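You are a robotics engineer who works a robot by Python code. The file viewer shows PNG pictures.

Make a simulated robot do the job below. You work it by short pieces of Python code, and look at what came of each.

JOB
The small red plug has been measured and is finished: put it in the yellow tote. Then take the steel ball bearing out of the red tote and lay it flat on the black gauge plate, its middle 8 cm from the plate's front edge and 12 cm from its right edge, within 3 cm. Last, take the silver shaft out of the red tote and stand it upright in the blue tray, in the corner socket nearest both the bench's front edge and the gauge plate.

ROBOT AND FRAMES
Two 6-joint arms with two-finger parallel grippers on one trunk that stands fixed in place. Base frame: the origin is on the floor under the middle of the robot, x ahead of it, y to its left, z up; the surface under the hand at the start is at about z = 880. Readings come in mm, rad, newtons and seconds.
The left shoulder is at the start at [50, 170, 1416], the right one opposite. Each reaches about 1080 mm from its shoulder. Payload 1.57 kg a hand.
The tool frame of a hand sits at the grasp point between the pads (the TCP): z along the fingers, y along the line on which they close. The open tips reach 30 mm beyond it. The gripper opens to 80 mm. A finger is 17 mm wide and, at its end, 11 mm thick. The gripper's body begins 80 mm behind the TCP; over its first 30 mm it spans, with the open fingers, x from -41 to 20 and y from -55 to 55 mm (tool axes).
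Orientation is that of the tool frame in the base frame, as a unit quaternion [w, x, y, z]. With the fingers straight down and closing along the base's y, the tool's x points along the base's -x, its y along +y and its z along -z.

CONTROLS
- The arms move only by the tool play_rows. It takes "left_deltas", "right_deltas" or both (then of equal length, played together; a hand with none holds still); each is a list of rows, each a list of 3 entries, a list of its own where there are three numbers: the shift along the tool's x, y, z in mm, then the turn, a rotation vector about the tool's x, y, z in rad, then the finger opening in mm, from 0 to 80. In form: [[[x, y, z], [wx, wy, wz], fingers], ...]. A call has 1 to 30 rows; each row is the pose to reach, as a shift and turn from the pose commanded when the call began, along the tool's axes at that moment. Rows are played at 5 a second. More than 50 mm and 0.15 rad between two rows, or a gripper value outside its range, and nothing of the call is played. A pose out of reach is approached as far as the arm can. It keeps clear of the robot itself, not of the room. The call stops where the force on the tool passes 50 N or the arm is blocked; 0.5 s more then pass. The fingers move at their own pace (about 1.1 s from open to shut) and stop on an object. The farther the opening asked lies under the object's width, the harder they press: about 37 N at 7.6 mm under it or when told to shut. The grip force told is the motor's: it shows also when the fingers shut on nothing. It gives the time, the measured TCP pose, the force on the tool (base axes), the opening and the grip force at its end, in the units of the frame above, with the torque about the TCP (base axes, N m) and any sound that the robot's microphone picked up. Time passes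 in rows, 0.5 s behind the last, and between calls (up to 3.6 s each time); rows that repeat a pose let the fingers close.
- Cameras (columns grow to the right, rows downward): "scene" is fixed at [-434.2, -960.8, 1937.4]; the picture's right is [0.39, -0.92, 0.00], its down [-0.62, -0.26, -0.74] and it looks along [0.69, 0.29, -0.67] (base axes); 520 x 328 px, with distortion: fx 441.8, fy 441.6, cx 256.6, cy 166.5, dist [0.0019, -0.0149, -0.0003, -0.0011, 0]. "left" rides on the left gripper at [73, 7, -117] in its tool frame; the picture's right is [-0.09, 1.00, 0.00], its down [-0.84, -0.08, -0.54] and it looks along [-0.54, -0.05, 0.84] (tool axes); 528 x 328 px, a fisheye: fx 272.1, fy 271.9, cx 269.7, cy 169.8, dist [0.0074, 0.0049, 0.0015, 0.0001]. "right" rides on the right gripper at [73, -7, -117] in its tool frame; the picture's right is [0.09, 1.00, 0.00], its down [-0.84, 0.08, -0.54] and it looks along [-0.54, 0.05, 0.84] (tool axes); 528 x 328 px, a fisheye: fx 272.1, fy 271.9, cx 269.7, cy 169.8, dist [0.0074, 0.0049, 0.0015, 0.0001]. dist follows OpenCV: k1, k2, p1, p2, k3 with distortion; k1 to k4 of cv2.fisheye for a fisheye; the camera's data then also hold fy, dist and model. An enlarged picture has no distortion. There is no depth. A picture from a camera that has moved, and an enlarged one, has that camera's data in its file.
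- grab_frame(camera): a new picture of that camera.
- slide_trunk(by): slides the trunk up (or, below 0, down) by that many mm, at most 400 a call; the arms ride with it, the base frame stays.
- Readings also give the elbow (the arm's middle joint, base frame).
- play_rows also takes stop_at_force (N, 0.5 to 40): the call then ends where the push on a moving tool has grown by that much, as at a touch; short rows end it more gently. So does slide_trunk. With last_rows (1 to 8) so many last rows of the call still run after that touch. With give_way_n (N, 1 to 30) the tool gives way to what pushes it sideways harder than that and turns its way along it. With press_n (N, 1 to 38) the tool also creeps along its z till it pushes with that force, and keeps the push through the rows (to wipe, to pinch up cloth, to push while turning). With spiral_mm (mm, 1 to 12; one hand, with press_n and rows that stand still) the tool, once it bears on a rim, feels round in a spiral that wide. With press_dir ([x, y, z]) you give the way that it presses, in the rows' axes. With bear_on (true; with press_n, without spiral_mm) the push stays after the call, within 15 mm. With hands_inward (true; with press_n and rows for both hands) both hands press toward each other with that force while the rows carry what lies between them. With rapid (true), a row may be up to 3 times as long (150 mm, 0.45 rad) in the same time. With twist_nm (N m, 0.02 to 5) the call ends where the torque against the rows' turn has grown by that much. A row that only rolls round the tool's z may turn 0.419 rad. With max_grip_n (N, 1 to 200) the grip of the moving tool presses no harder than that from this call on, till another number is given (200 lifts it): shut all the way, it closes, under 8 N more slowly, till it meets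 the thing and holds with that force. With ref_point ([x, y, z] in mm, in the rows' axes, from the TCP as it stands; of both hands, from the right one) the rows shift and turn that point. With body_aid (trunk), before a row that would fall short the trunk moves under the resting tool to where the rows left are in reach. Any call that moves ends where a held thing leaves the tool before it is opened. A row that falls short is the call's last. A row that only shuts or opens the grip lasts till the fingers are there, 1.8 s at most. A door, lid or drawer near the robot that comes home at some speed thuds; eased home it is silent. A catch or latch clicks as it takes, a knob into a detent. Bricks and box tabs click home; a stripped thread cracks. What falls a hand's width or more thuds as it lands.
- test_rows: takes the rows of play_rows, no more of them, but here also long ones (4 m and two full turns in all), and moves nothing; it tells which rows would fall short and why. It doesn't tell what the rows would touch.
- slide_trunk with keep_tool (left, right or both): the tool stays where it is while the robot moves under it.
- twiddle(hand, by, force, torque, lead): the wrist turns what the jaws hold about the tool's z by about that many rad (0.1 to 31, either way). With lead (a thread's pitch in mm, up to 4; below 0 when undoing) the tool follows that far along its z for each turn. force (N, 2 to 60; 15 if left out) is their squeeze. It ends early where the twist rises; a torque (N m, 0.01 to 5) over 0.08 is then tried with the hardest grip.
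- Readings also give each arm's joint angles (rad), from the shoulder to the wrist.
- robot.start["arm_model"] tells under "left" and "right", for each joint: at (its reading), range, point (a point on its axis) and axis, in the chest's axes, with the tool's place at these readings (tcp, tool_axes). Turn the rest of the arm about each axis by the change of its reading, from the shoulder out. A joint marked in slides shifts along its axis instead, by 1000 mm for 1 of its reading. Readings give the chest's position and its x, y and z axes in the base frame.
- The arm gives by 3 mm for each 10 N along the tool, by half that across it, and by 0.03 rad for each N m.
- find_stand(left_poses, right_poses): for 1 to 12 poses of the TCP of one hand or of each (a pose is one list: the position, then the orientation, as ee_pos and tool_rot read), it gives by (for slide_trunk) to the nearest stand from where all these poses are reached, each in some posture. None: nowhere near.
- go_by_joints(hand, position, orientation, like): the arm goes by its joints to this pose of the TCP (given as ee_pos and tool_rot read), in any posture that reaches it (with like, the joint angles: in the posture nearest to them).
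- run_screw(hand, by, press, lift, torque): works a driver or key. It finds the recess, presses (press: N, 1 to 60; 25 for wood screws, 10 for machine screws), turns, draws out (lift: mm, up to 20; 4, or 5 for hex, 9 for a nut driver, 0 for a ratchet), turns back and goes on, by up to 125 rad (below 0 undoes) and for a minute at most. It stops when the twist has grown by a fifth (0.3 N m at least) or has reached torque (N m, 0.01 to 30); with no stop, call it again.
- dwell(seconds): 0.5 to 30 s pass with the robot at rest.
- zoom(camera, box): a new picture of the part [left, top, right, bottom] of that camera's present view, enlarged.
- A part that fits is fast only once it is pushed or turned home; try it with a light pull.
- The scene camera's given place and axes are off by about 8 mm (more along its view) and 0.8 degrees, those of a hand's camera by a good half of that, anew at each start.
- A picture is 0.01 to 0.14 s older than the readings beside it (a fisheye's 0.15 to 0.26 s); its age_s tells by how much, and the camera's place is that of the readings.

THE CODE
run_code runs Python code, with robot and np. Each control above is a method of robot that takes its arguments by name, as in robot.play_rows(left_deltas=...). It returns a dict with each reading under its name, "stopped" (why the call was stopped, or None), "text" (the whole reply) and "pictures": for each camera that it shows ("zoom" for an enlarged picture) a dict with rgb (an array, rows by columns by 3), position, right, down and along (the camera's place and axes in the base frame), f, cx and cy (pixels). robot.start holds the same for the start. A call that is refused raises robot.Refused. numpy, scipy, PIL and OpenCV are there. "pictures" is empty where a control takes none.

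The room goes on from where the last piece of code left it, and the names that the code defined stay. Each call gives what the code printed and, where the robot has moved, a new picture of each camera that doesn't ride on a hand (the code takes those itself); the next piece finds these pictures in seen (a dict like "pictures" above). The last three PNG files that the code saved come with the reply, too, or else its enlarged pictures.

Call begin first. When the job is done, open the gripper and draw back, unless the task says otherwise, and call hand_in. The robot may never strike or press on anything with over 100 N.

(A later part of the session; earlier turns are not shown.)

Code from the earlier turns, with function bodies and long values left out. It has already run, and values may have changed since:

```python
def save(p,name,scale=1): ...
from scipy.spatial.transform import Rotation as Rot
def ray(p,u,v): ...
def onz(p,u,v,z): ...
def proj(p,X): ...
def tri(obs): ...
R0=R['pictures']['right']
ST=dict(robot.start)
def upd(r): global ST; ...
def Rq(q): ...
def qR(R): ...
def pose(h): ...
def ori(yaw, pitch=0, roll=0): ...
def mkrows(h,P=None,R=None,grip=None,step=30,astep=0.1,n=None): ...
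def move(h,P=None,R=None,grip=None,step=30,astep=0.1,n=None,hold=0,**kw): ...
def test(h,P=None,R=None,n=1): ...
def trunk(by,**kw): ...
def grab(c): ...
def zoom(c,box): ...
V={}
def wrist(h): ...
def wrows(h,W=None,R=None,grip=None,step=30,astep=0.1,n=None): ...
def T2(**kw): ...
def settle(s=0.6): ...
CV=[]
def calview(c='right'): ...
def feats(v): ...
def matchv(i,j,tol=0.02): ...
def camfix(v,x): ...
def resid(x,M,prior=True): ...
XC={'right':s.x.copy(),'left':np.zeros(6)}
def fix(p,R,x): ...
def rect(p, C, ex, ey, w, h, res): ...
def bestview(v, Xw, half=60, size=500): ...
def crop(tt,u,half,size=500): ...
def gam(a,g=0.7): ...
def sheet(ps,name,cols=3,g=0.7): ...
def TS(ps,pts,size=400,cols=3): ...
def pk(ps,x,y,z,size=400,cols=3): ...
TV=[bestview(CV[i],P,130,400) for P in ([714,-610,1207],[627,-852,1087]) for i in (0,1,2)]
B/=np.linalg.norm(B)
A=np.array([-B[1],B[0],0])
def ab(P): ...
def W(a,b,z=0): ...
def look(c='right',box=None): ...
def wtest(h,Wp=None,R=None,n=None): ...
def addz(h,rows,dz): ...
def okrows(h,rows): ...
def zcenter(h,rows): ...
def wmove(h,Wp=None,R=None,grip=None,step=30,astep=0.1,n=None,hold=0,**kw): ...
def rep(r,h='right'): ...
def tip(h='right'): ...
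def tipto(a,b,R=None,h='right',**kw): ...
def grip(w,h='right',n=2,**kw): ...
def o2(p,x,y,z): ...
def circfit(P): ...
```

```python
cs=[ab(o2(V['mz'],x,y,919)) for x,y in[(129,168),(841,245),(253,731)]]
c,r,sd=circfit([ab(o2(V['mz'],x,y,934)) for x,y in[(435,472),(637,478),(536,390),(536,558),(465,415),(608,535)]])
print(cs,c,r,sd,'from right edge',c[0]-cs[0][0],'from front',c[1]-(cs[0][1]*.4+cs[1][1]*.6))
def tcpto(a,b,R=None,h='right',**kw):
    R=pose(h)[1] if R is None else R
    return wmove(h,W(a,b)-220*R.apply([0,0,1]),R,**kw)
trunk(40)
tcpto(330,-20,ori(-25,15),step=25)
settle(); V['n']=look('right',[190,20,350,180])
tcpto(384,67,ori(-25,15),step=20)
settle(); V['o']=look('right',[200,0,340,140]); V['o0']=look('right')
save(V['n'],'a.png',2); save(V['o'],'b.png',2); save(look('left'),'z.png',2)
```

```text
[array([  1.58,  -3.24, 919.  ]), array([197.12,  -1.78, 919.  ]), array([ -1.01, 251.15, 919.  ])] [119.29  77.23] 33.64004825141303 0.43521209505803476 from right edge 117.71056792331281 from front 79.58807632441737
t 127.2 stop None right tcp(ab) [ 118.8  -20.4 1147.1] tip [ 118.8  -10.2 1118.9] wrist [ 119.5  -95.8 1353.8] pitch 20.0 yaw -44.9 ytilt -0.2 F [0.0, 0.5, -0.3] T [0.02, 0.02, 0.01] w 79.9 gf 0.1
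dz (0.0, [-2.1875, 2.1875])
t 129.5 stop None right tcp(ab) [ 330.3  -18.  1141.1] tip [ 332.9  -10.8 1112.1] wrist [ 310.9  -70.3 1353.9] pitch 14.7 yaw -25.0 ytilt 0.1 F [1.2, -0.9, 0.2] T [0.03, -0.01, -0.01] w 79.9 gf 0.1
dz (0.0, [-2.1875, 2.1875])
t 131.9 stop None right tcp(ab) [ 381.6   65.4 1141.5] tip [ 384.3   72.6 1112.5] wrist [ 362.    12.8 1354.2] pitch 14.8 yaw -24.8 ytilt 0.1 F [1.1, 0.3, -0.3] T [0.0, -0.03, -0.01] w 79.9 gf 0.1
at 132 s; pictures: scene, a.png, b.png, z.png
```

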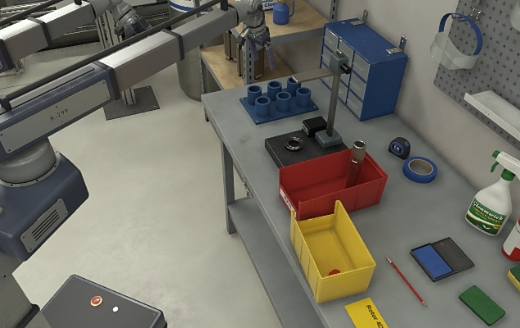

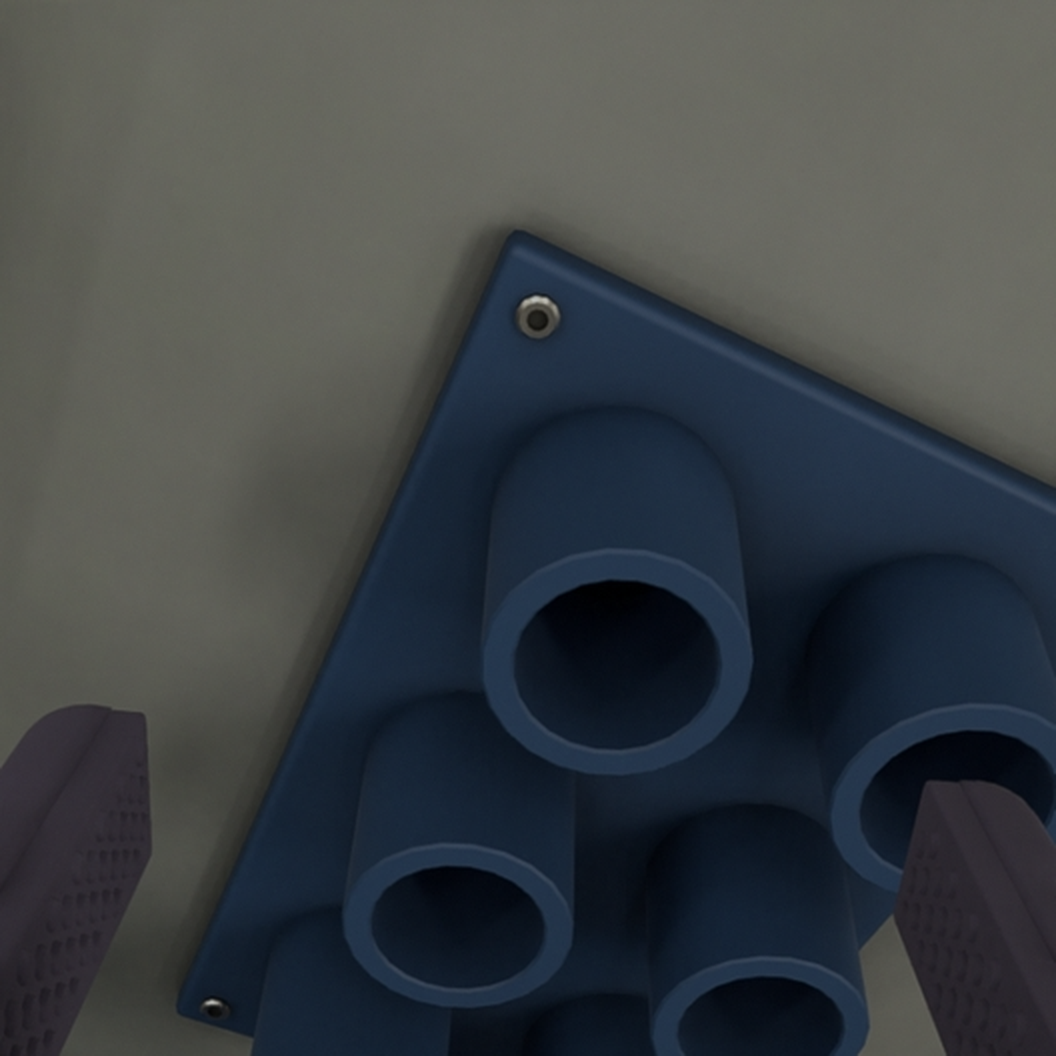

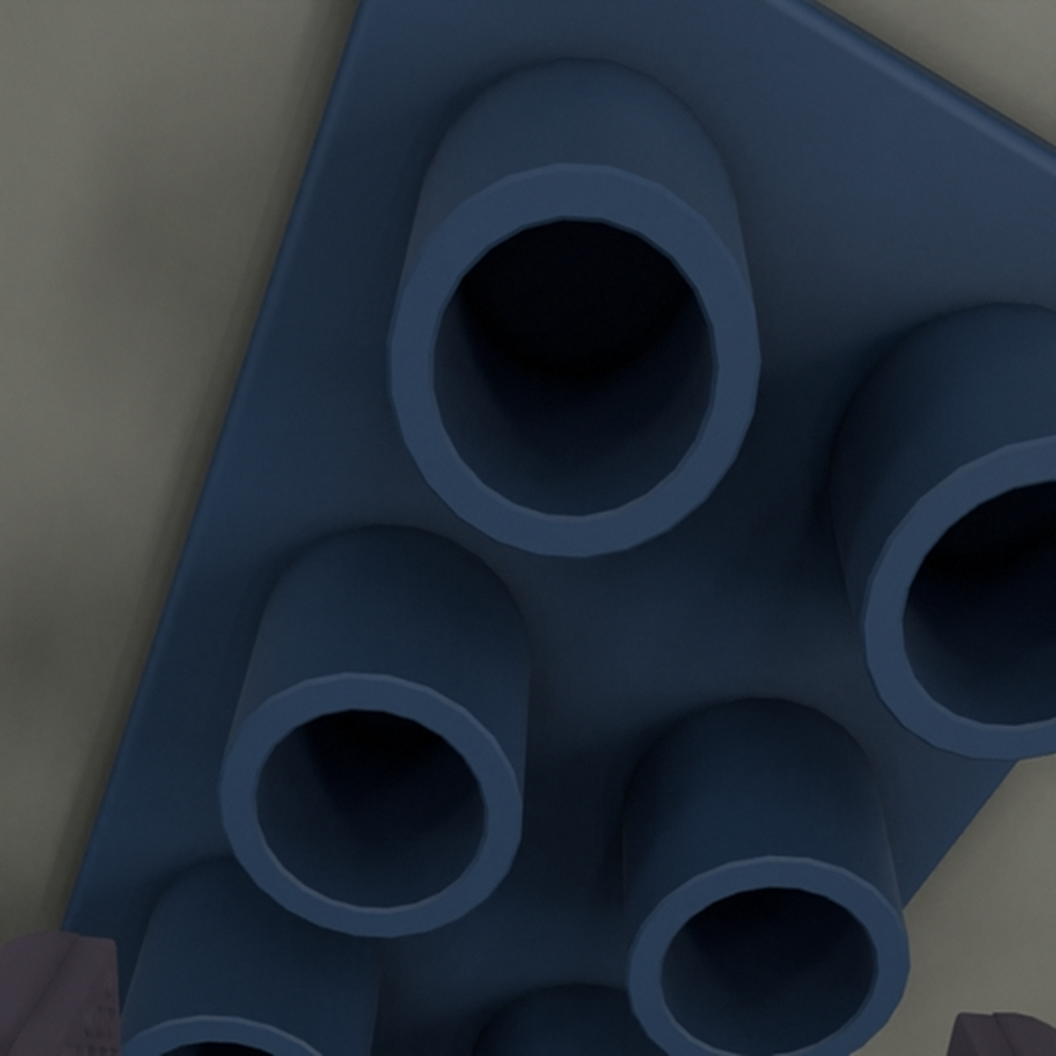

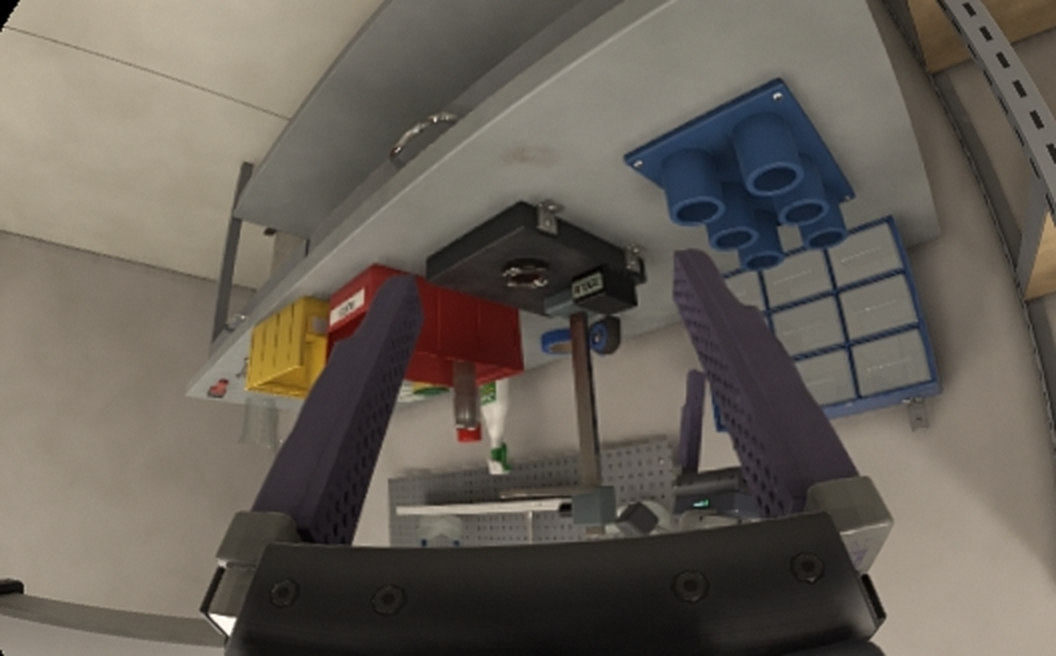

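```python
rim_o=[(431,365),(719,366),(578,217),(572,517),(478,257),(680,262),(468,470),(674,472)]
rim_n=[(513,664),(722,664),(618,580),(615,750)]
for z in (948,952,956): print(z,circfit([ab(o2(V['o'],x,y,z)) for x,y in rim_o]),circfit([ab(o2(V['n'],x,y,z)) for x,y in rim_n]))
tcpto(330,-60,ori(-25,15),step=25)
tcpto(-50,-60,ori(-45,15),step=30)
tcpto(-133,40,ori(-45,15),step=25)
settle(); V['p']=look('right',[190,90,350,250]); V['p0']=look('right')
save(V['p'],'a.png',2); save(zoom('scene',[325,130,395,190]),'z.png',2)
```

```text
948 (array([385.95,  69.17]), np.float64(23.1931251819467), np.float64(0.1678875413721833)) (array([385.04,  70.43]), np.float64(23.005207291437255), np.float64(0.22519607013656967))
952 (array([385.34,  67.84]), np.float64(22.872618669788356), np.float64(0.16556749826036268)) (array([383.7 ,  67.89]), np.float64(22.687405104032184), np.float64(0.2220851308271071))
956 (array([384.73,  66.5 ]), np.float64(22.552112157624787), np.float64(0.16324745514853084)) (array([382.36,  65.35]), np.float64(22.369602916627112), np.float64(0.21897419151764952))
dz (0.4375, [-2.1875, 3.0625])
t 134.8 stop None right tcp(ab) [ 328.9  -58.5 1142.4] tip [ 331.6  -51.1 1113.4] wrist [ 309.4 -112.2 1354.8] pitch 15.1 yaw -25.3 ytilt 0.1 F [0.5, -0.4, -0.3] T [0.04, 0.03, -0.02] w 79.9 gf 0.1
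dz (0.875, [-1.3125, 3.0625])
t 137.9 stop None right tcp(ab) [ -49.8  -62.  1141.4] tip [ -49.7  -54.2 1112.4] wrist [ -51.2 -118.6 1354. ] pitch 14.9 yaw -44.7 ytilt 0.3 F [-0.8, -0.1, 0.1] T [0.03, -0.02, 0.02] w 79.9 gf 0.1
dz (0.4375, [-2.1875, 3.0625])
t 139.9 stop None right tcp(ab) [-133.3   41.5 1142.2] tip [-133.5   49.4 1113.3] wrist [-131.2  -16.5 1354.4] pitch 15.3 yaw -45.3 ytilt -0.5 F [0.6, 0.0, -0.1] T [-0.02, -0.05, -0.01] w 79.9 gf 0.1
at 141 s; pictures: scene, a.png, z.png
```

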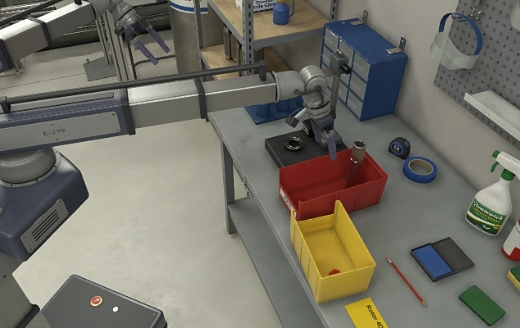

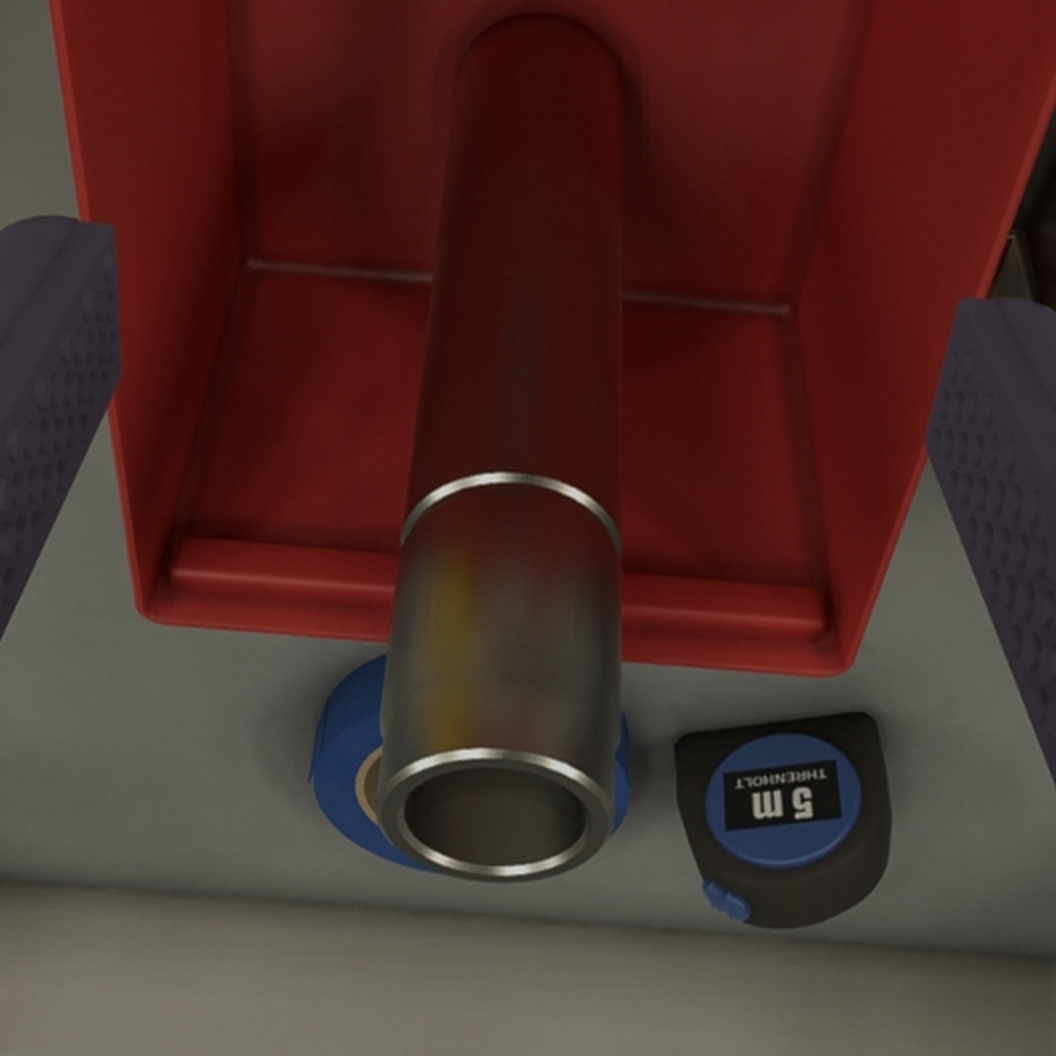

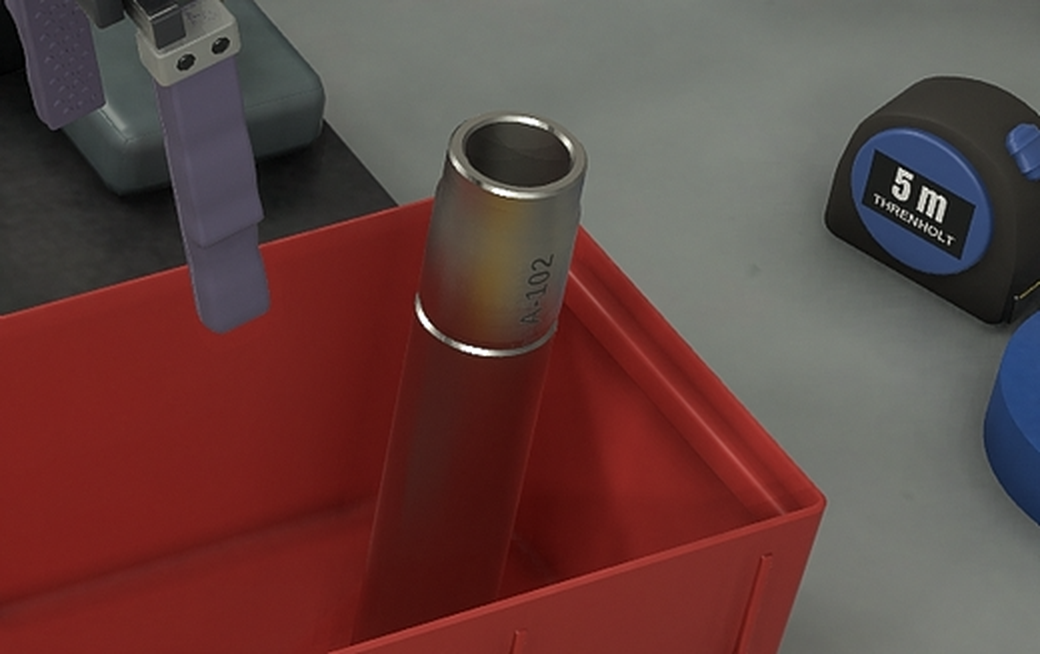

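```python
so=[(TV[3],191,200),(TV[4],192,200),(TV[5],185,204),(V['p'],497/2-.25,816/2-.25),(V['p'],497/2-.25,816/2-.25)]
s3,e=tri(so); print(ab(s3),e)
for z in (1086,1089,1092): print(z,circfit([ab(o2(V['p'],x,y,z)) for x,y in [(381,812),(613,822),(497,750),(497,881)]]))
print('foot',circfit([ab(o2(V['p'],x,y,884)) for x,y in [(457,80),(480,32),(540,14),(600,40),(623,92)]]))
trunk(1046-pose('right')[0][2])
tcpto(-132,125,ori(-45,15),step=15)
settle(); V['q']=look('right',[170,20,370,220]); V['q0']=look('right'); save(V['q0'],'a.png',2); save(zoom('scene',[300,90,420,210]),'z.png',2)
```

```text
[-132.29  170.42 1090.01] [1.1, 1.2, 0.7, 0.3, 0.3]
1086 (array([-131.77,  177.34]), np.float64(19.27544185791835), np.float64(0.2691446264989395))
1089 (array([-131.92,  172.65]), np.float64(18.894115524006384), np.float64(0.26382013461588677))
1092 (array([-132.06,  167.96]), np.float64(18.51278919009393), np.float64(0.2584956427327942))
foot (array([-132.32,  170.33]), np.float64(20.079001186918653), np.float64(0.2847080460747451))
t 142.2 stop None right tcp(ab) [-132.5   41.  1046.1] tip [-132.8   48.9 1017.2] wrist [-130.4  -17.  1258.3] pitch 15.3 yaw -45.3 ytilt -0.5 F [-0.4, -0.2, 0.5] T [0.01, 0.02, -0.01] w 79.9 gf 0.0
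dz (0.4375, [-2.1875, 3.0625])
t 144.0 stop None right tcp(ab) [-131.7  126.8 1046.3] tip [-131.6  134.6 1017.3] wrist [-131.9   69.3 1258.6] pitch 15.2 yaw -44.8 ytilt 0.0 F [-0.3, 0.7, 0.0] T [-0.02, 0.02, 0.02] w 79.9 gf 0.0
at 145 s; pictures: scene, a.png, z.png
```

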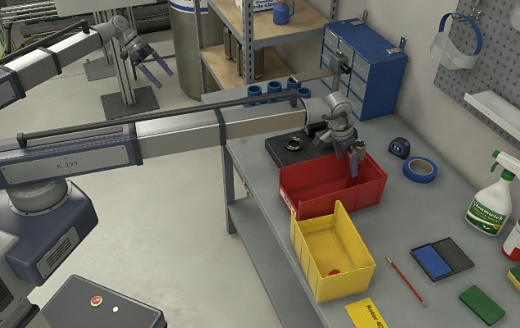

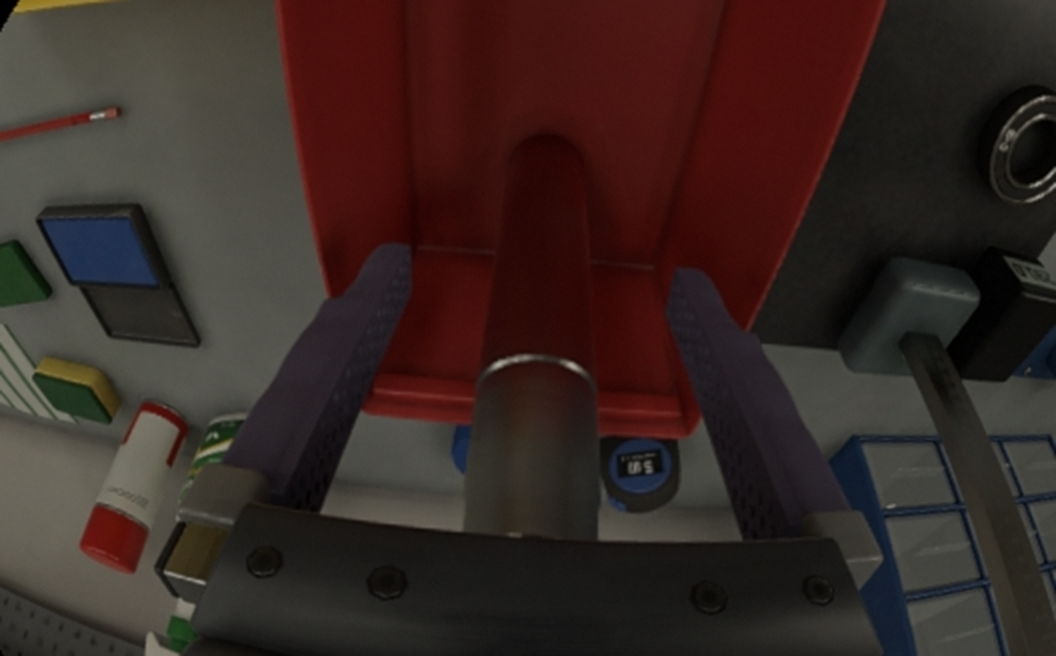

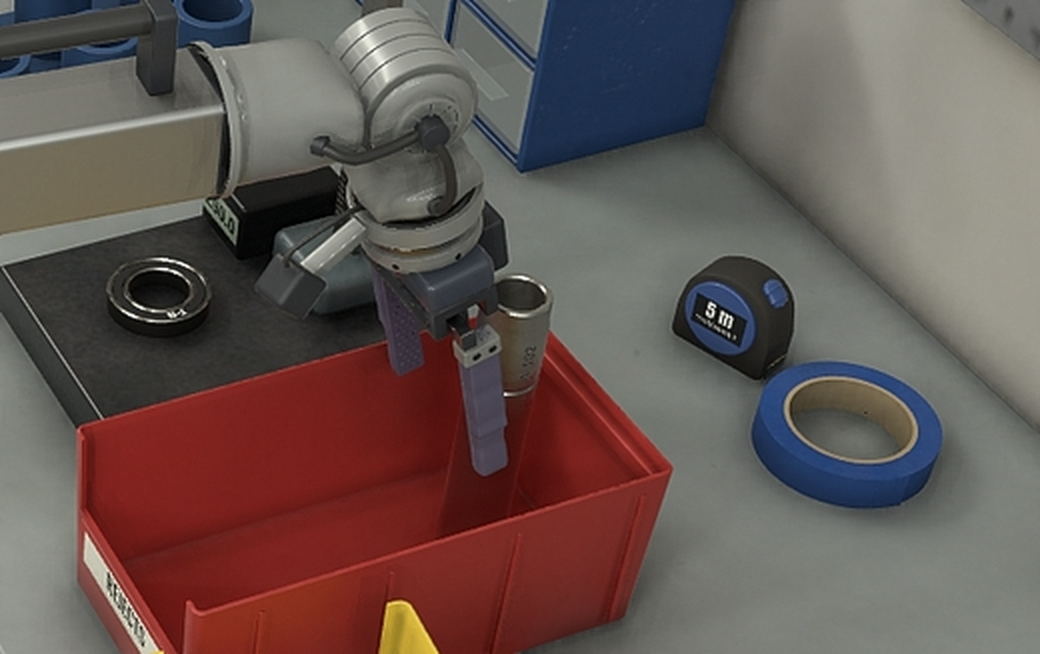

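```python
tcpto(-132.3,170.4,ori(-45,15),step=10,stop_at_force=3)
settle(); rep({'text':''})
V['r']=look('right',[170,10,370,210]); save(V['r'],'a.png',2); save(zoom('scene',[300,90,420,210]),'z.png',2)
P,R=pose('right')
for z in (884,950,1020):
    print(z,[(proj(V['r'],W(-132.3+s*20,170.4,z))*2).round() for s in(-1,1)])
```

```text
dz (0.4375, [-2.1875, 3.0625])
t 147.0 stop None right tcp(ab) [-131.1  168.5 1044.6] tip [-130.9  176.1 1015.6] wrist [-132.5  112.9 1257.4] pitch 14.7 yaw -44.8 ytilt 0.3 F [-0.4, -0.2, -0.1] T [0.01, 0.0, 0.0] w 79.9 gf 0.0
t None stop None right tcp(ab) [-131.3  168.6 1044.6] tip [-131.1  176.2 1015.6] wrist [-132.7  112.9 1257.4] pitch 14.7 yaw -44.8 ytilt 0.3 F [0.3, -0.2, -0.2] T [-0.02, 0.03, 0.02] w 79.9 gf 0.1
   > 
884 [array([468., 271.]), array([660., 291.])]
950 [array([444., 428.]), array([678., 450.])]
1020 [array([404., 691.]), array([709., 717.])]
at 148 s; pictures: scene, a.png, z.png
```

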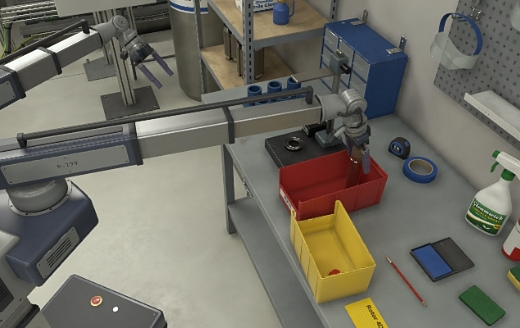

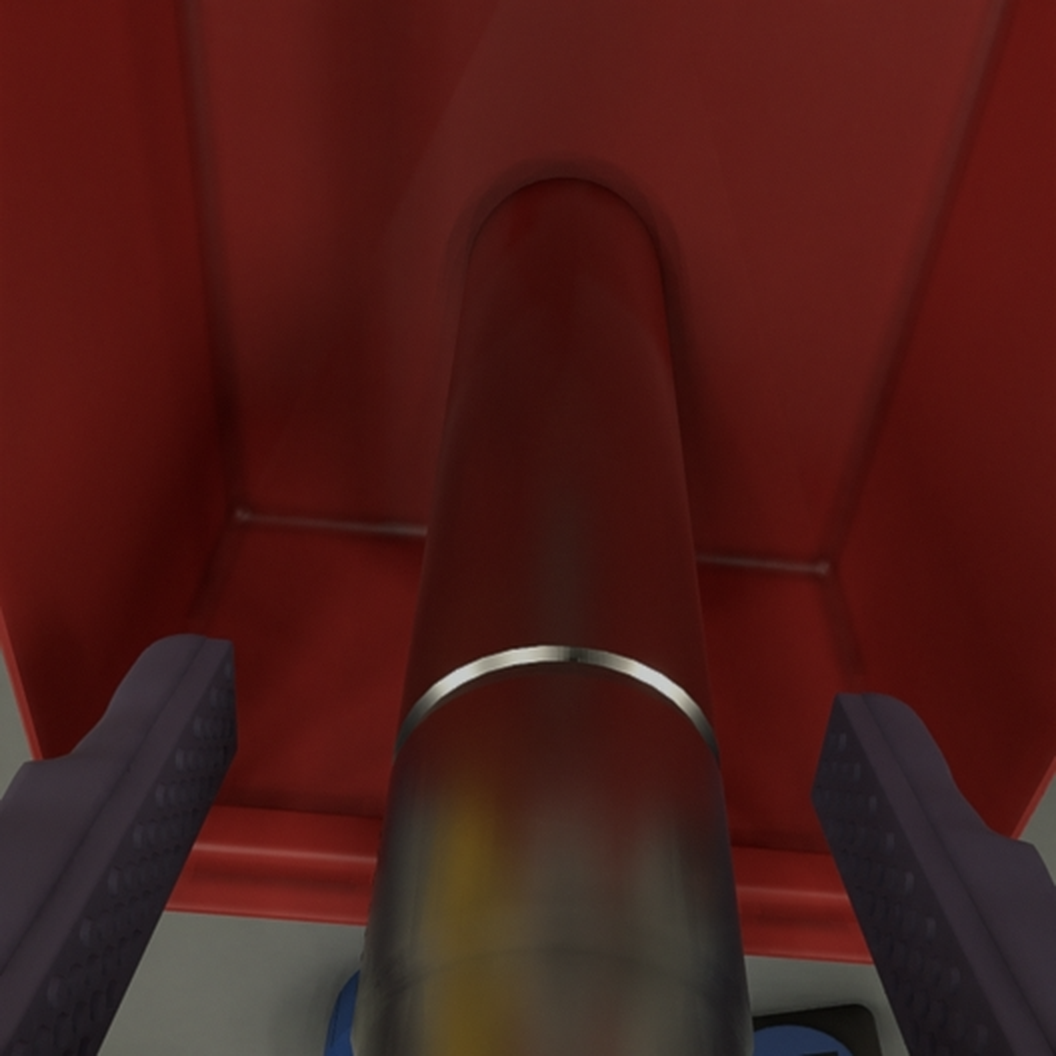

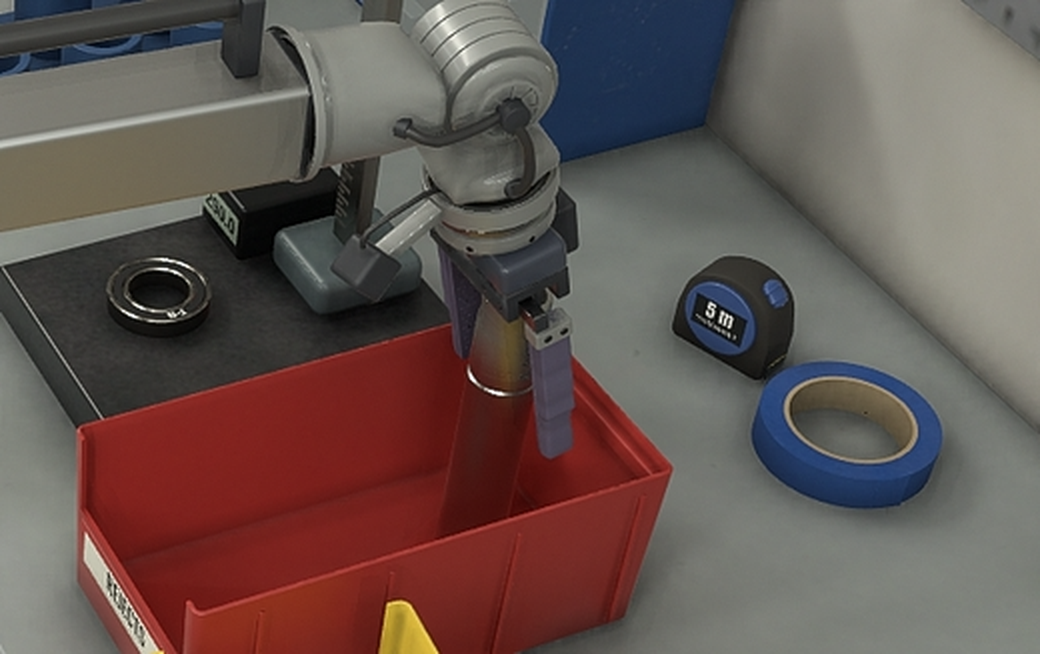

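```python
P,R=pose('right')
print([(proj(V['r'],P+R.apply([x,y,30]))*2+0.5).round().tolist() for y in(-40,40) for x in (8.5,-8.5)])
def intool(p,x,y,axis,val,P,R):
    o,d=ray(p,x/2-.25,y/2-.25); o=R.inv().apply(o-P); d=R.inv().apply(d); return o+d*(val-o[axis])/d[axis]
for x,y in [(235,642),(238,748),(835,695),(812,795)]: print(intool(V['r'],x,y,2,30,P,R))
for x,y in [(408,690),(709,700)]: print('shaft edge',intool(V['r'],x,y,0,5,P,R))
print(R.inv().apply(W(-132.3,170.4,1020)-P),R.inv().apply(V['r']['position']-P))
```

```text
[[267.0, 633.0], [270.0, 748.0], [865.0, 685.0], [837.0, 795.0]]
[  6.86 -44.24  30.  ]
[ -8.95 -44.47  30.  ]
[ 6.71 36.28 30.  ]
[-8.81 36.51 30.  ]
shaft edge [  5.   -20.68  23.7 ]
shaft edge [ 5.   19.25 28.66]
[ 4.48 -1.11 24.25] [  71.76   -9.55 -119.66]
at 148 s; pictures: none, as the robot has not moved
```

```python
def camrel(p,P,R):
    Mx=R.inv().as_matrix()@np.c_[p['right'],p['down'],p['along']]
    return R.inv().apply(p['position']-P),Mx
ref=camrel(R0,np.array(robot.start['right_ee_pos']),Rq(robot.start['right_tool_rot']))
print(ref[0])
def cmp(p,P,R):
    a,Mx=camrel(p,P,R); print(a,np.degrees(Rot.from_matrix(Mx@ref[1].T).as_rotvec()))
for v in CV: cmp(v['p'],v['P'],v['R']); cmp(v['tiles'][4],v['P'],v['R'])
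for i in range(3):
    r=settle(1.0); P,R=pose('right'); print(ab(P),ST['right_tool_rot'],ST['right_joint angles'], list(r['pictures'].keys()))
    cmp(grab('right'),P,R)
cmp(zoom('right',[170,10,370,210]),P,R)
```

```text
[  73.     -7.67 -116.62]
[  73.98   -9.35 -117.74] [ 0.08 -0.15  0.11]
[  73.98   -9.35 -117.74] [ 0.08 -0.15  0.11]
[  73.24   -8.64 -117.95] [-0.07 -0.05  0.1 ]
[  73.24   -8.64 -117.95] [-0.07 -0.05  0.1 ]
[  73.28   -7.52 -116.16] [-0.17 -0.03  0.09]
[  73.28   -7.52 -116.16] [-0.17 -0.03  0.09]
[  75.45   -8.67 -116.91] [ 0.04 -0.02  0.13]
[  75.45   -8.67 -116.91] [ 0.04 -0.02  0.13]
[  72.63   -6.25 -117.1 ] [-0.06 -0.09 -0.  ]
[  72.63   -6.25 -117.1 ] [-0.06 -0.09 -0.  ]
[-131.27  168.52 1044.6 ] [0.118, 0.378, 0.917, -0.046] [0.88, 0.0, 0.213, 0.22, 0.03, -1.316, -0.101] []
[  71.82  -10.03 -116.94] [ 0.03 -0.2   0.02]
[-131.27  168.52 1044.6 ] [0.118, 0.378, 0.917, -0.046] [0.88, 0.0, 0.213, 0.22, 0.03, -1.316, -0.103] []
[  71.75  -10.1  -116.93] [ 0.03 -0.19  0.02]
[-131.2   168.59 1044.6 ] [0.118, 0.378, 0.917, -0.046] [0.88, 0.0, 0.213, 0.22, 0.03, -1.316, -0.101] []
[  71.82  -10.17 -116.95] [ 0.04 -0.19  0.02]
[  71.82  -10.17 -116.95] [ 0.04 -0.19  0.02]
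at 151 s; pictures: scene, 430_zoom.png
```

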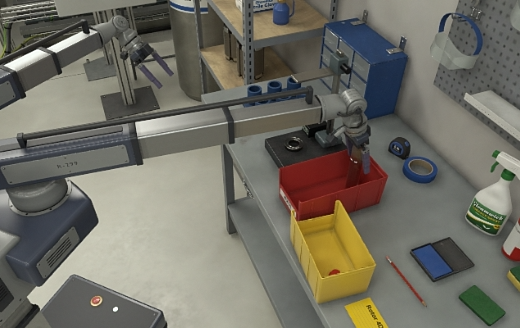

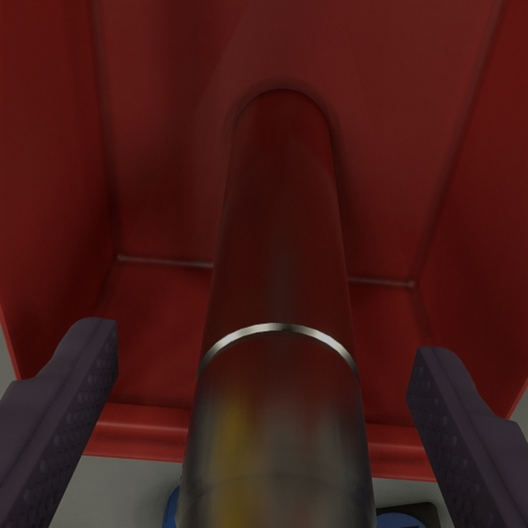

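```python
Ms=[camrel(v['p'],v['P'],v['R'])[1] for v in CV]+[ref[1]]
Mnom=Rot.from_matrix(np.array(Ms)).mean()
def campose(p):   # tool pose from a raw right picture
    Rc=Rot.from_matrix(np.c_[p['right'],p['down'],p['along']]); Rt=Rc*Mnom.inv()
    return p['position']-Rt.apply([73,-7,-117])+Rt.apply([0.3,-1.0,0]),Rt
def look2(box=None):
    p=grab('right') if box is None else zoom('right',box)
    P,R=campose(p); q=fix(p,R,XC['right']); q['P']=P; q['R']=R; return q
def nudge(da,db,h='right',**kw):
    w=wrist(h)+da*A+db*B
    return wmove(h,w,None,**kw)
nudge(3.2,0.5)
settle()
V['r2']=q=look2([170,10,370,210]); save(q,'a.png',2)
print(ab(q['P']),np.degrees(np.arcsin(q['R'].apply([0,1,0])[2])))
for x,y in [(235,642),(238,748),(835,695),(812,795)]: print(intool(q,x,y,2,30,q['P'],q['R']))
print(q['R'].inv().apply(W(-132.3,170.4,1020)-q['P']))
```

```text
dz (-1.3125, [-3.9375, 1.3125])
t 151.3 stop None right tcp(ab) [-128.6  170.1 1045.1] tip [-128.4  177.6 1016.1] wrist [-129.8  114.8 1258. ] pitch 14.6 yaw -44.8 ytilt 0.3 F [-0.4, -0.4, -0.2] T [-0.02, -0.01, 0.03] w 79.9 gf 0.0
[-129.46  168.53 1044.32] 0.24069674295284452
[  8.15 -40.04  30.  ]
[ -7.64 -40.28  30.  ]
[ 7.87 40.43 30.  ]
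[-7.65 40.64 30.  ]
[ 4.37 -2.95 23.98]
at 152 s; pictures: scene, a.png
```

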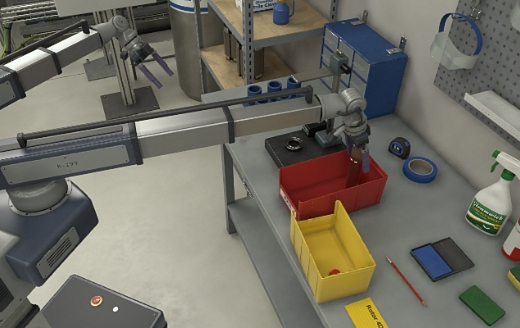

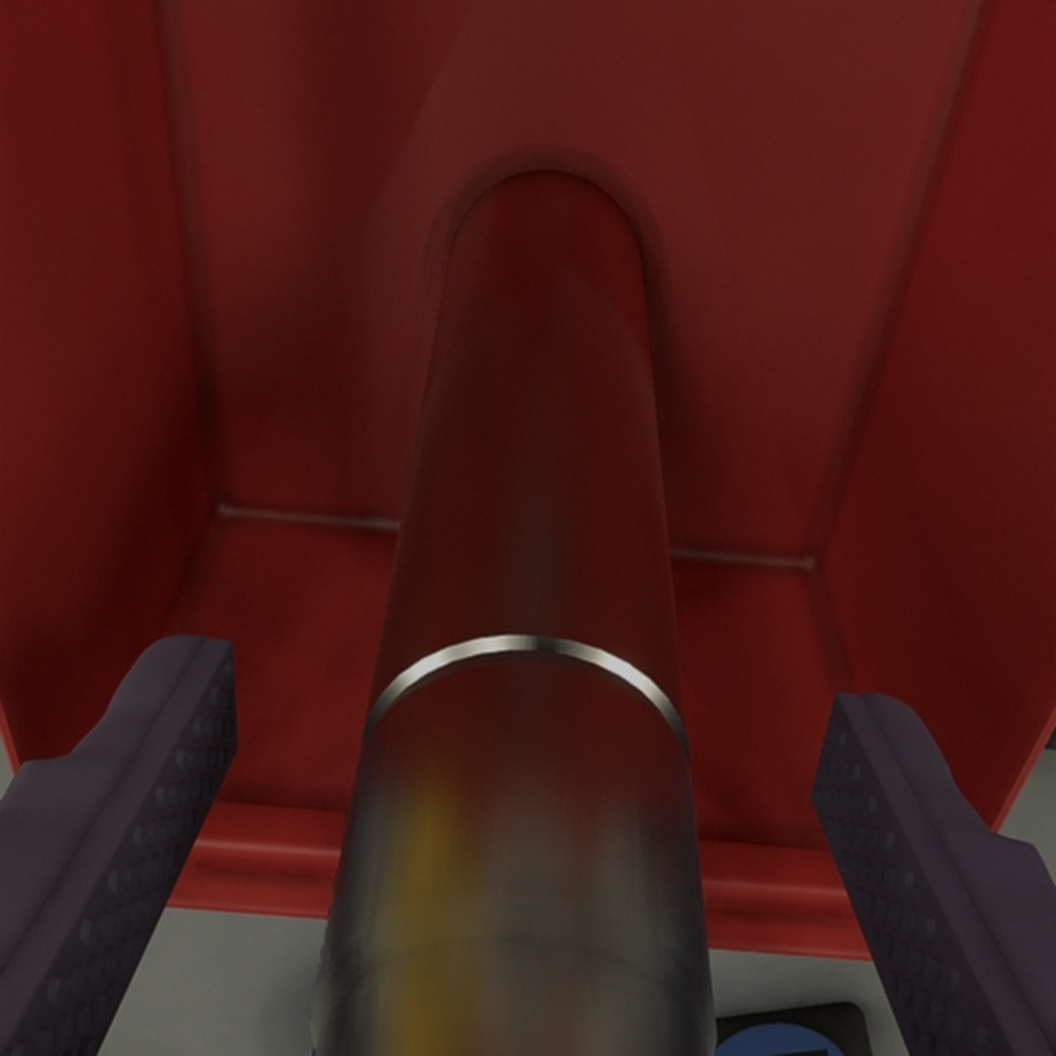

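```python
grip(48,n=4)
grip(0,n=8,max_grip_n=7)
grip(0,n=5,max_grip_n=200)
settle(); V['s0']=look2([170,10,370,210])
trunk(15)
settle(1.5); rep({'text':''})
V['s1']=look2([170,10,370,210]); save(V['s0'],'a.png',2); save(V['s1'],'b.png',2)
```

```text
t 153.9 stop None right tcp(ab) [-128.8  170.6 1045.2] tip [-128.6  178.2 1016.2] wrist [-130.   114.4 1257.9] pitch 14.8 yaw -44.8 ytilt 0.3 F [0.5, 0.1, -0.1] T [0.0, 0.02, 0.01] w 48.2 gf 0.1
t 156.7 stop None right tcp(ab) [-130.1  170.6 1044.7] tip [-130.1  178.1 1015.7] wrist [-129.9  115.2 1257.6] pitch 14.6 yaw -44.9 ytilt -0.1 F [-1.0, -1.4, -0.4] T [-0.09, 0.14, -0.02] w 40.0 gf 5.9
t 157.8 stop None right tcp(ab) [-130.1  170.8 1044.7] tip [-130.1  178.3 1015.7] wrist [-130.3  115.6 1257.7] pitch 14.5 yaw -44.9 ytilt 0.0 F [-3.0, -0.5, -0.5] T [-0.15, 0.25, -0.02] w 39.9 gf 36.7
t 159.4 stop None right tcp(ab) [-129.8  170.4 1058.5] tip [-129.6  177.9 1029.5] wrist [-131.4  115.3 1271.5] pitch 14.5 yaw -44.9 ytilt 0.4 F [0.2, 0.7, -9.5] T [0.0, 0.01, 0.01] w 39.9 gf 36.7
t None stop None right tcp(ab) [-129.8  170.3 1058.7] tip [-129.6  177.8 1029.7] wrist [-131.4  115.2 1271.7] pitch 14.5 yaw -44.9 ytilt 0.4 F [-0.7, 0.3, -8.7] T [-0.04, -0.02, -0.06] w 39.9 gf 36.1
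   >
at 161 s; pictures: scene, a.png, b.png
```

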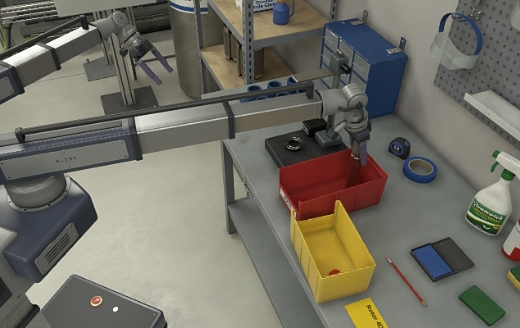

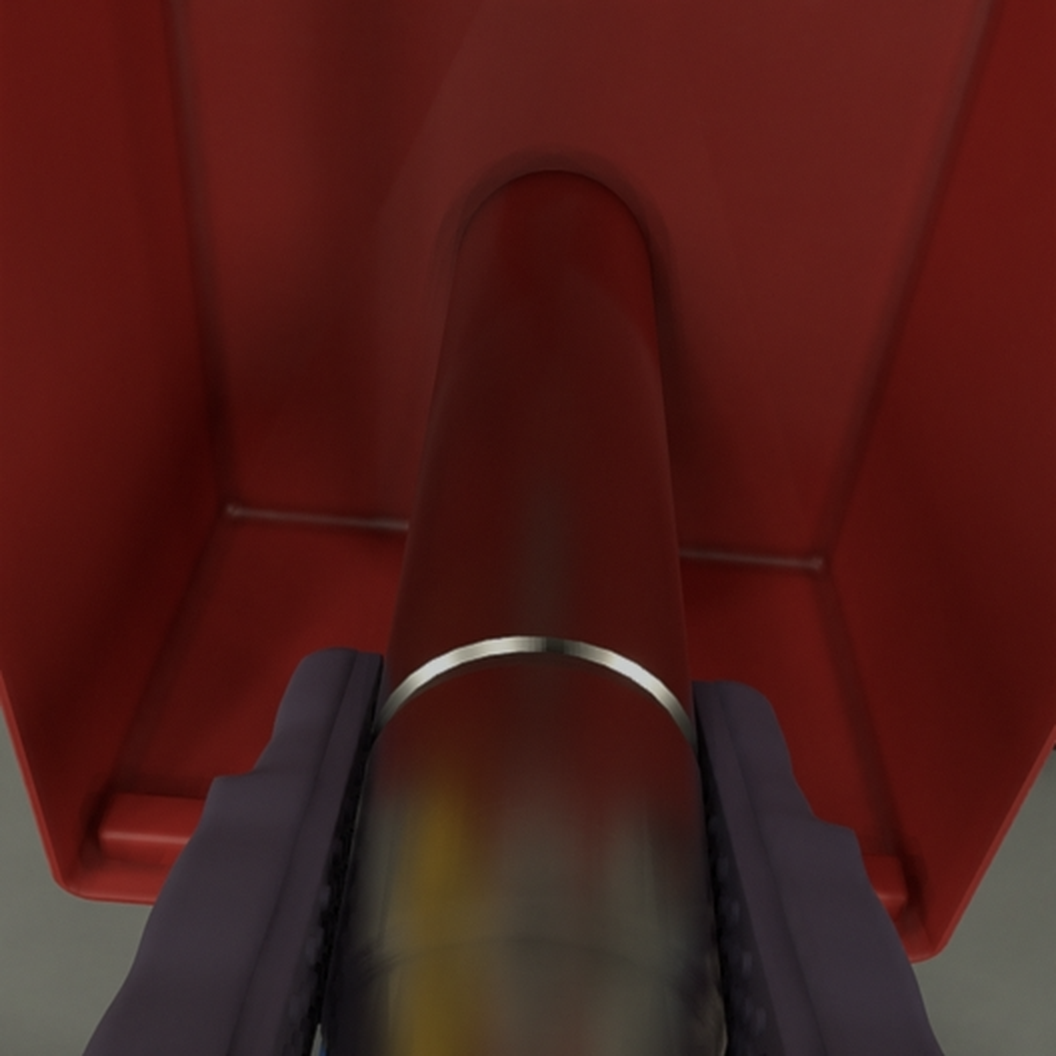

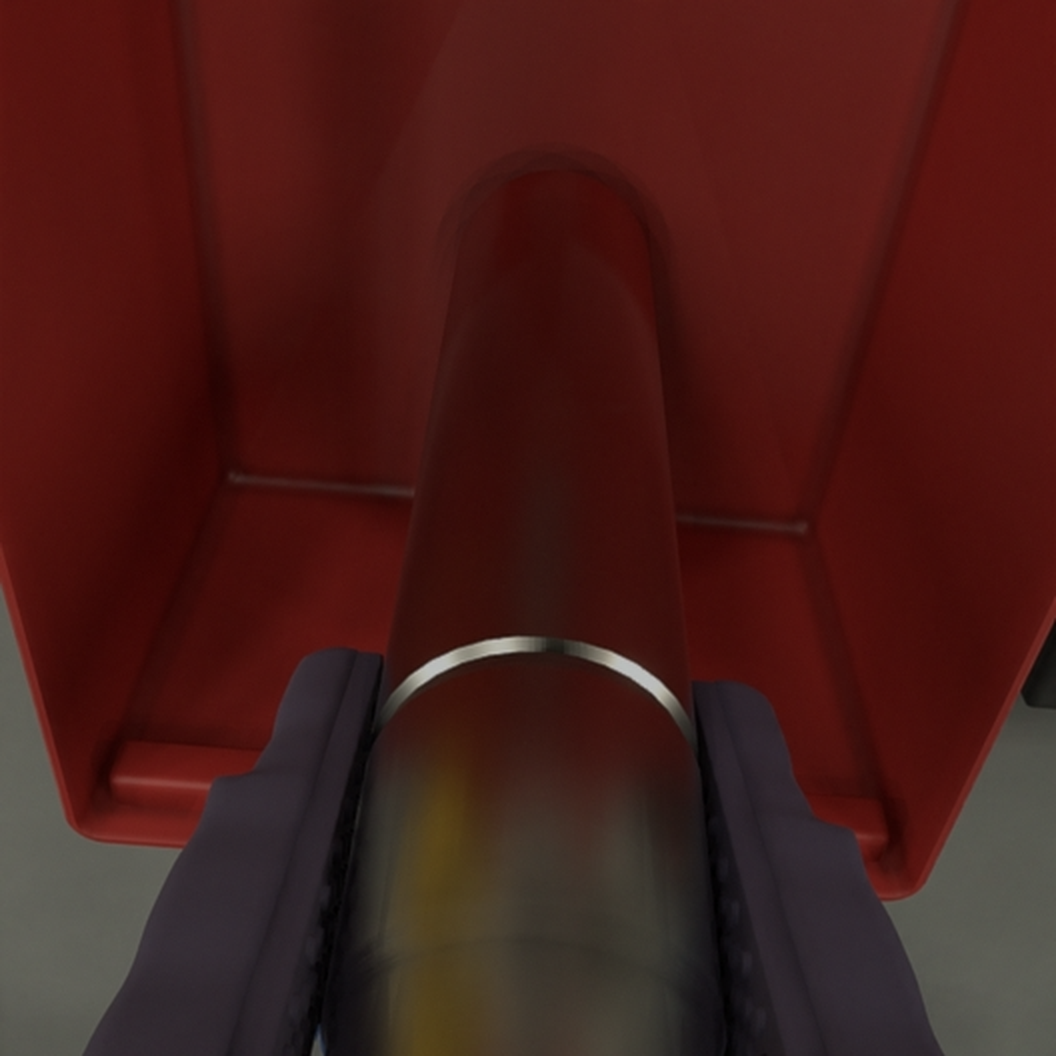

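```python
PIT=14.6
trunk(1195-pose('right')[0][2])
tcpto(-130,-50,ori(-45,PIT),step=15)
tcpto(130,-50,ori(-38,PIT),step=15)
tcpto(345,-40,ori(-25,PIT),step=15)
tcpto(384.5,67.8,ori(-25,PIT),step=12)
settle(1.0)
V['t']=look2([190,0,350,160]); save(V['t'],'a.png',2); save(look('left'),'b.png',2); save(zoom('scene',[215,20,335,130]),'z.png',2)
```

```text
t 163.0 stop None right tcp(ab) [-130.1  170.8 1195.4] tip [-130.1  178.6 1166.4] wrist [-130.8  113.4 1407.8] pitch 15.1 yaw -44.9 ytilt 0.2 F [-0.3, -0.4, -9.5] T [0.0, 0.02, 0.0] w 39.9 gf 36.5
dz (-1.3125, [-3.9375, 1.3125])
t 166.5 stop None right tcp(ab) [-128.3  -50.  1196.6] tip [-128.3  -42.4 1167.6] wrist [-127.8 -105.9 1409.4] pitch 14.7 yaw -44.9 ytilt -0.1 F [-0.3, 0.2, -9.5] T [-0.01, -0.01, 0.01] w 39.9 gf 36.2
dz (-1.3125, [-3.9375, 1.3125])
t 170.5 stop None right tcp(ab) [ 129.2  -49.2 1195.6] tip [ 130.   -41.8 1166.5] wrist [ 122.9 -103.3 1408.7] pitch 14.4 yaw -38.4 ytilt 0.0 F [-0.3, 1.1, -10.1] T [-0.01, -0.01, 0.04] w 39.9 gf 36.9
dz (0.0, [-2.1875, 2.1875])
t 173.9 stop None right tcp(ab) [ 346.8  -41.  1196. ] tip [ 349.6  -33.8 1167. ] wrist [ 326.3  -94.1 1408.5] pitch 15.0 yaw -24.7 ytilt 0.2 F [0.2, -0.3, -9.9] T [-0.04, -0.03, -0.01] w 39.9 gf 36.9
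dz (1.3125, [-1.3125, 3.9375])
t 176.2 stop None right tcp(ab) [ 384.8   67.2 1195.9] tip [ 387.4   74.2 1166.8] wrist [ 365.9   16.1 1409. ] pitch 14.3 yaw -25.1 ytilt 0.1 F [0.4, -0.9, -10.9] T [-0.02, -0.02, -0.03] w 39.9 gf 36.6
at 177 s; pictures: scene, a.png, b.png, z.png
```

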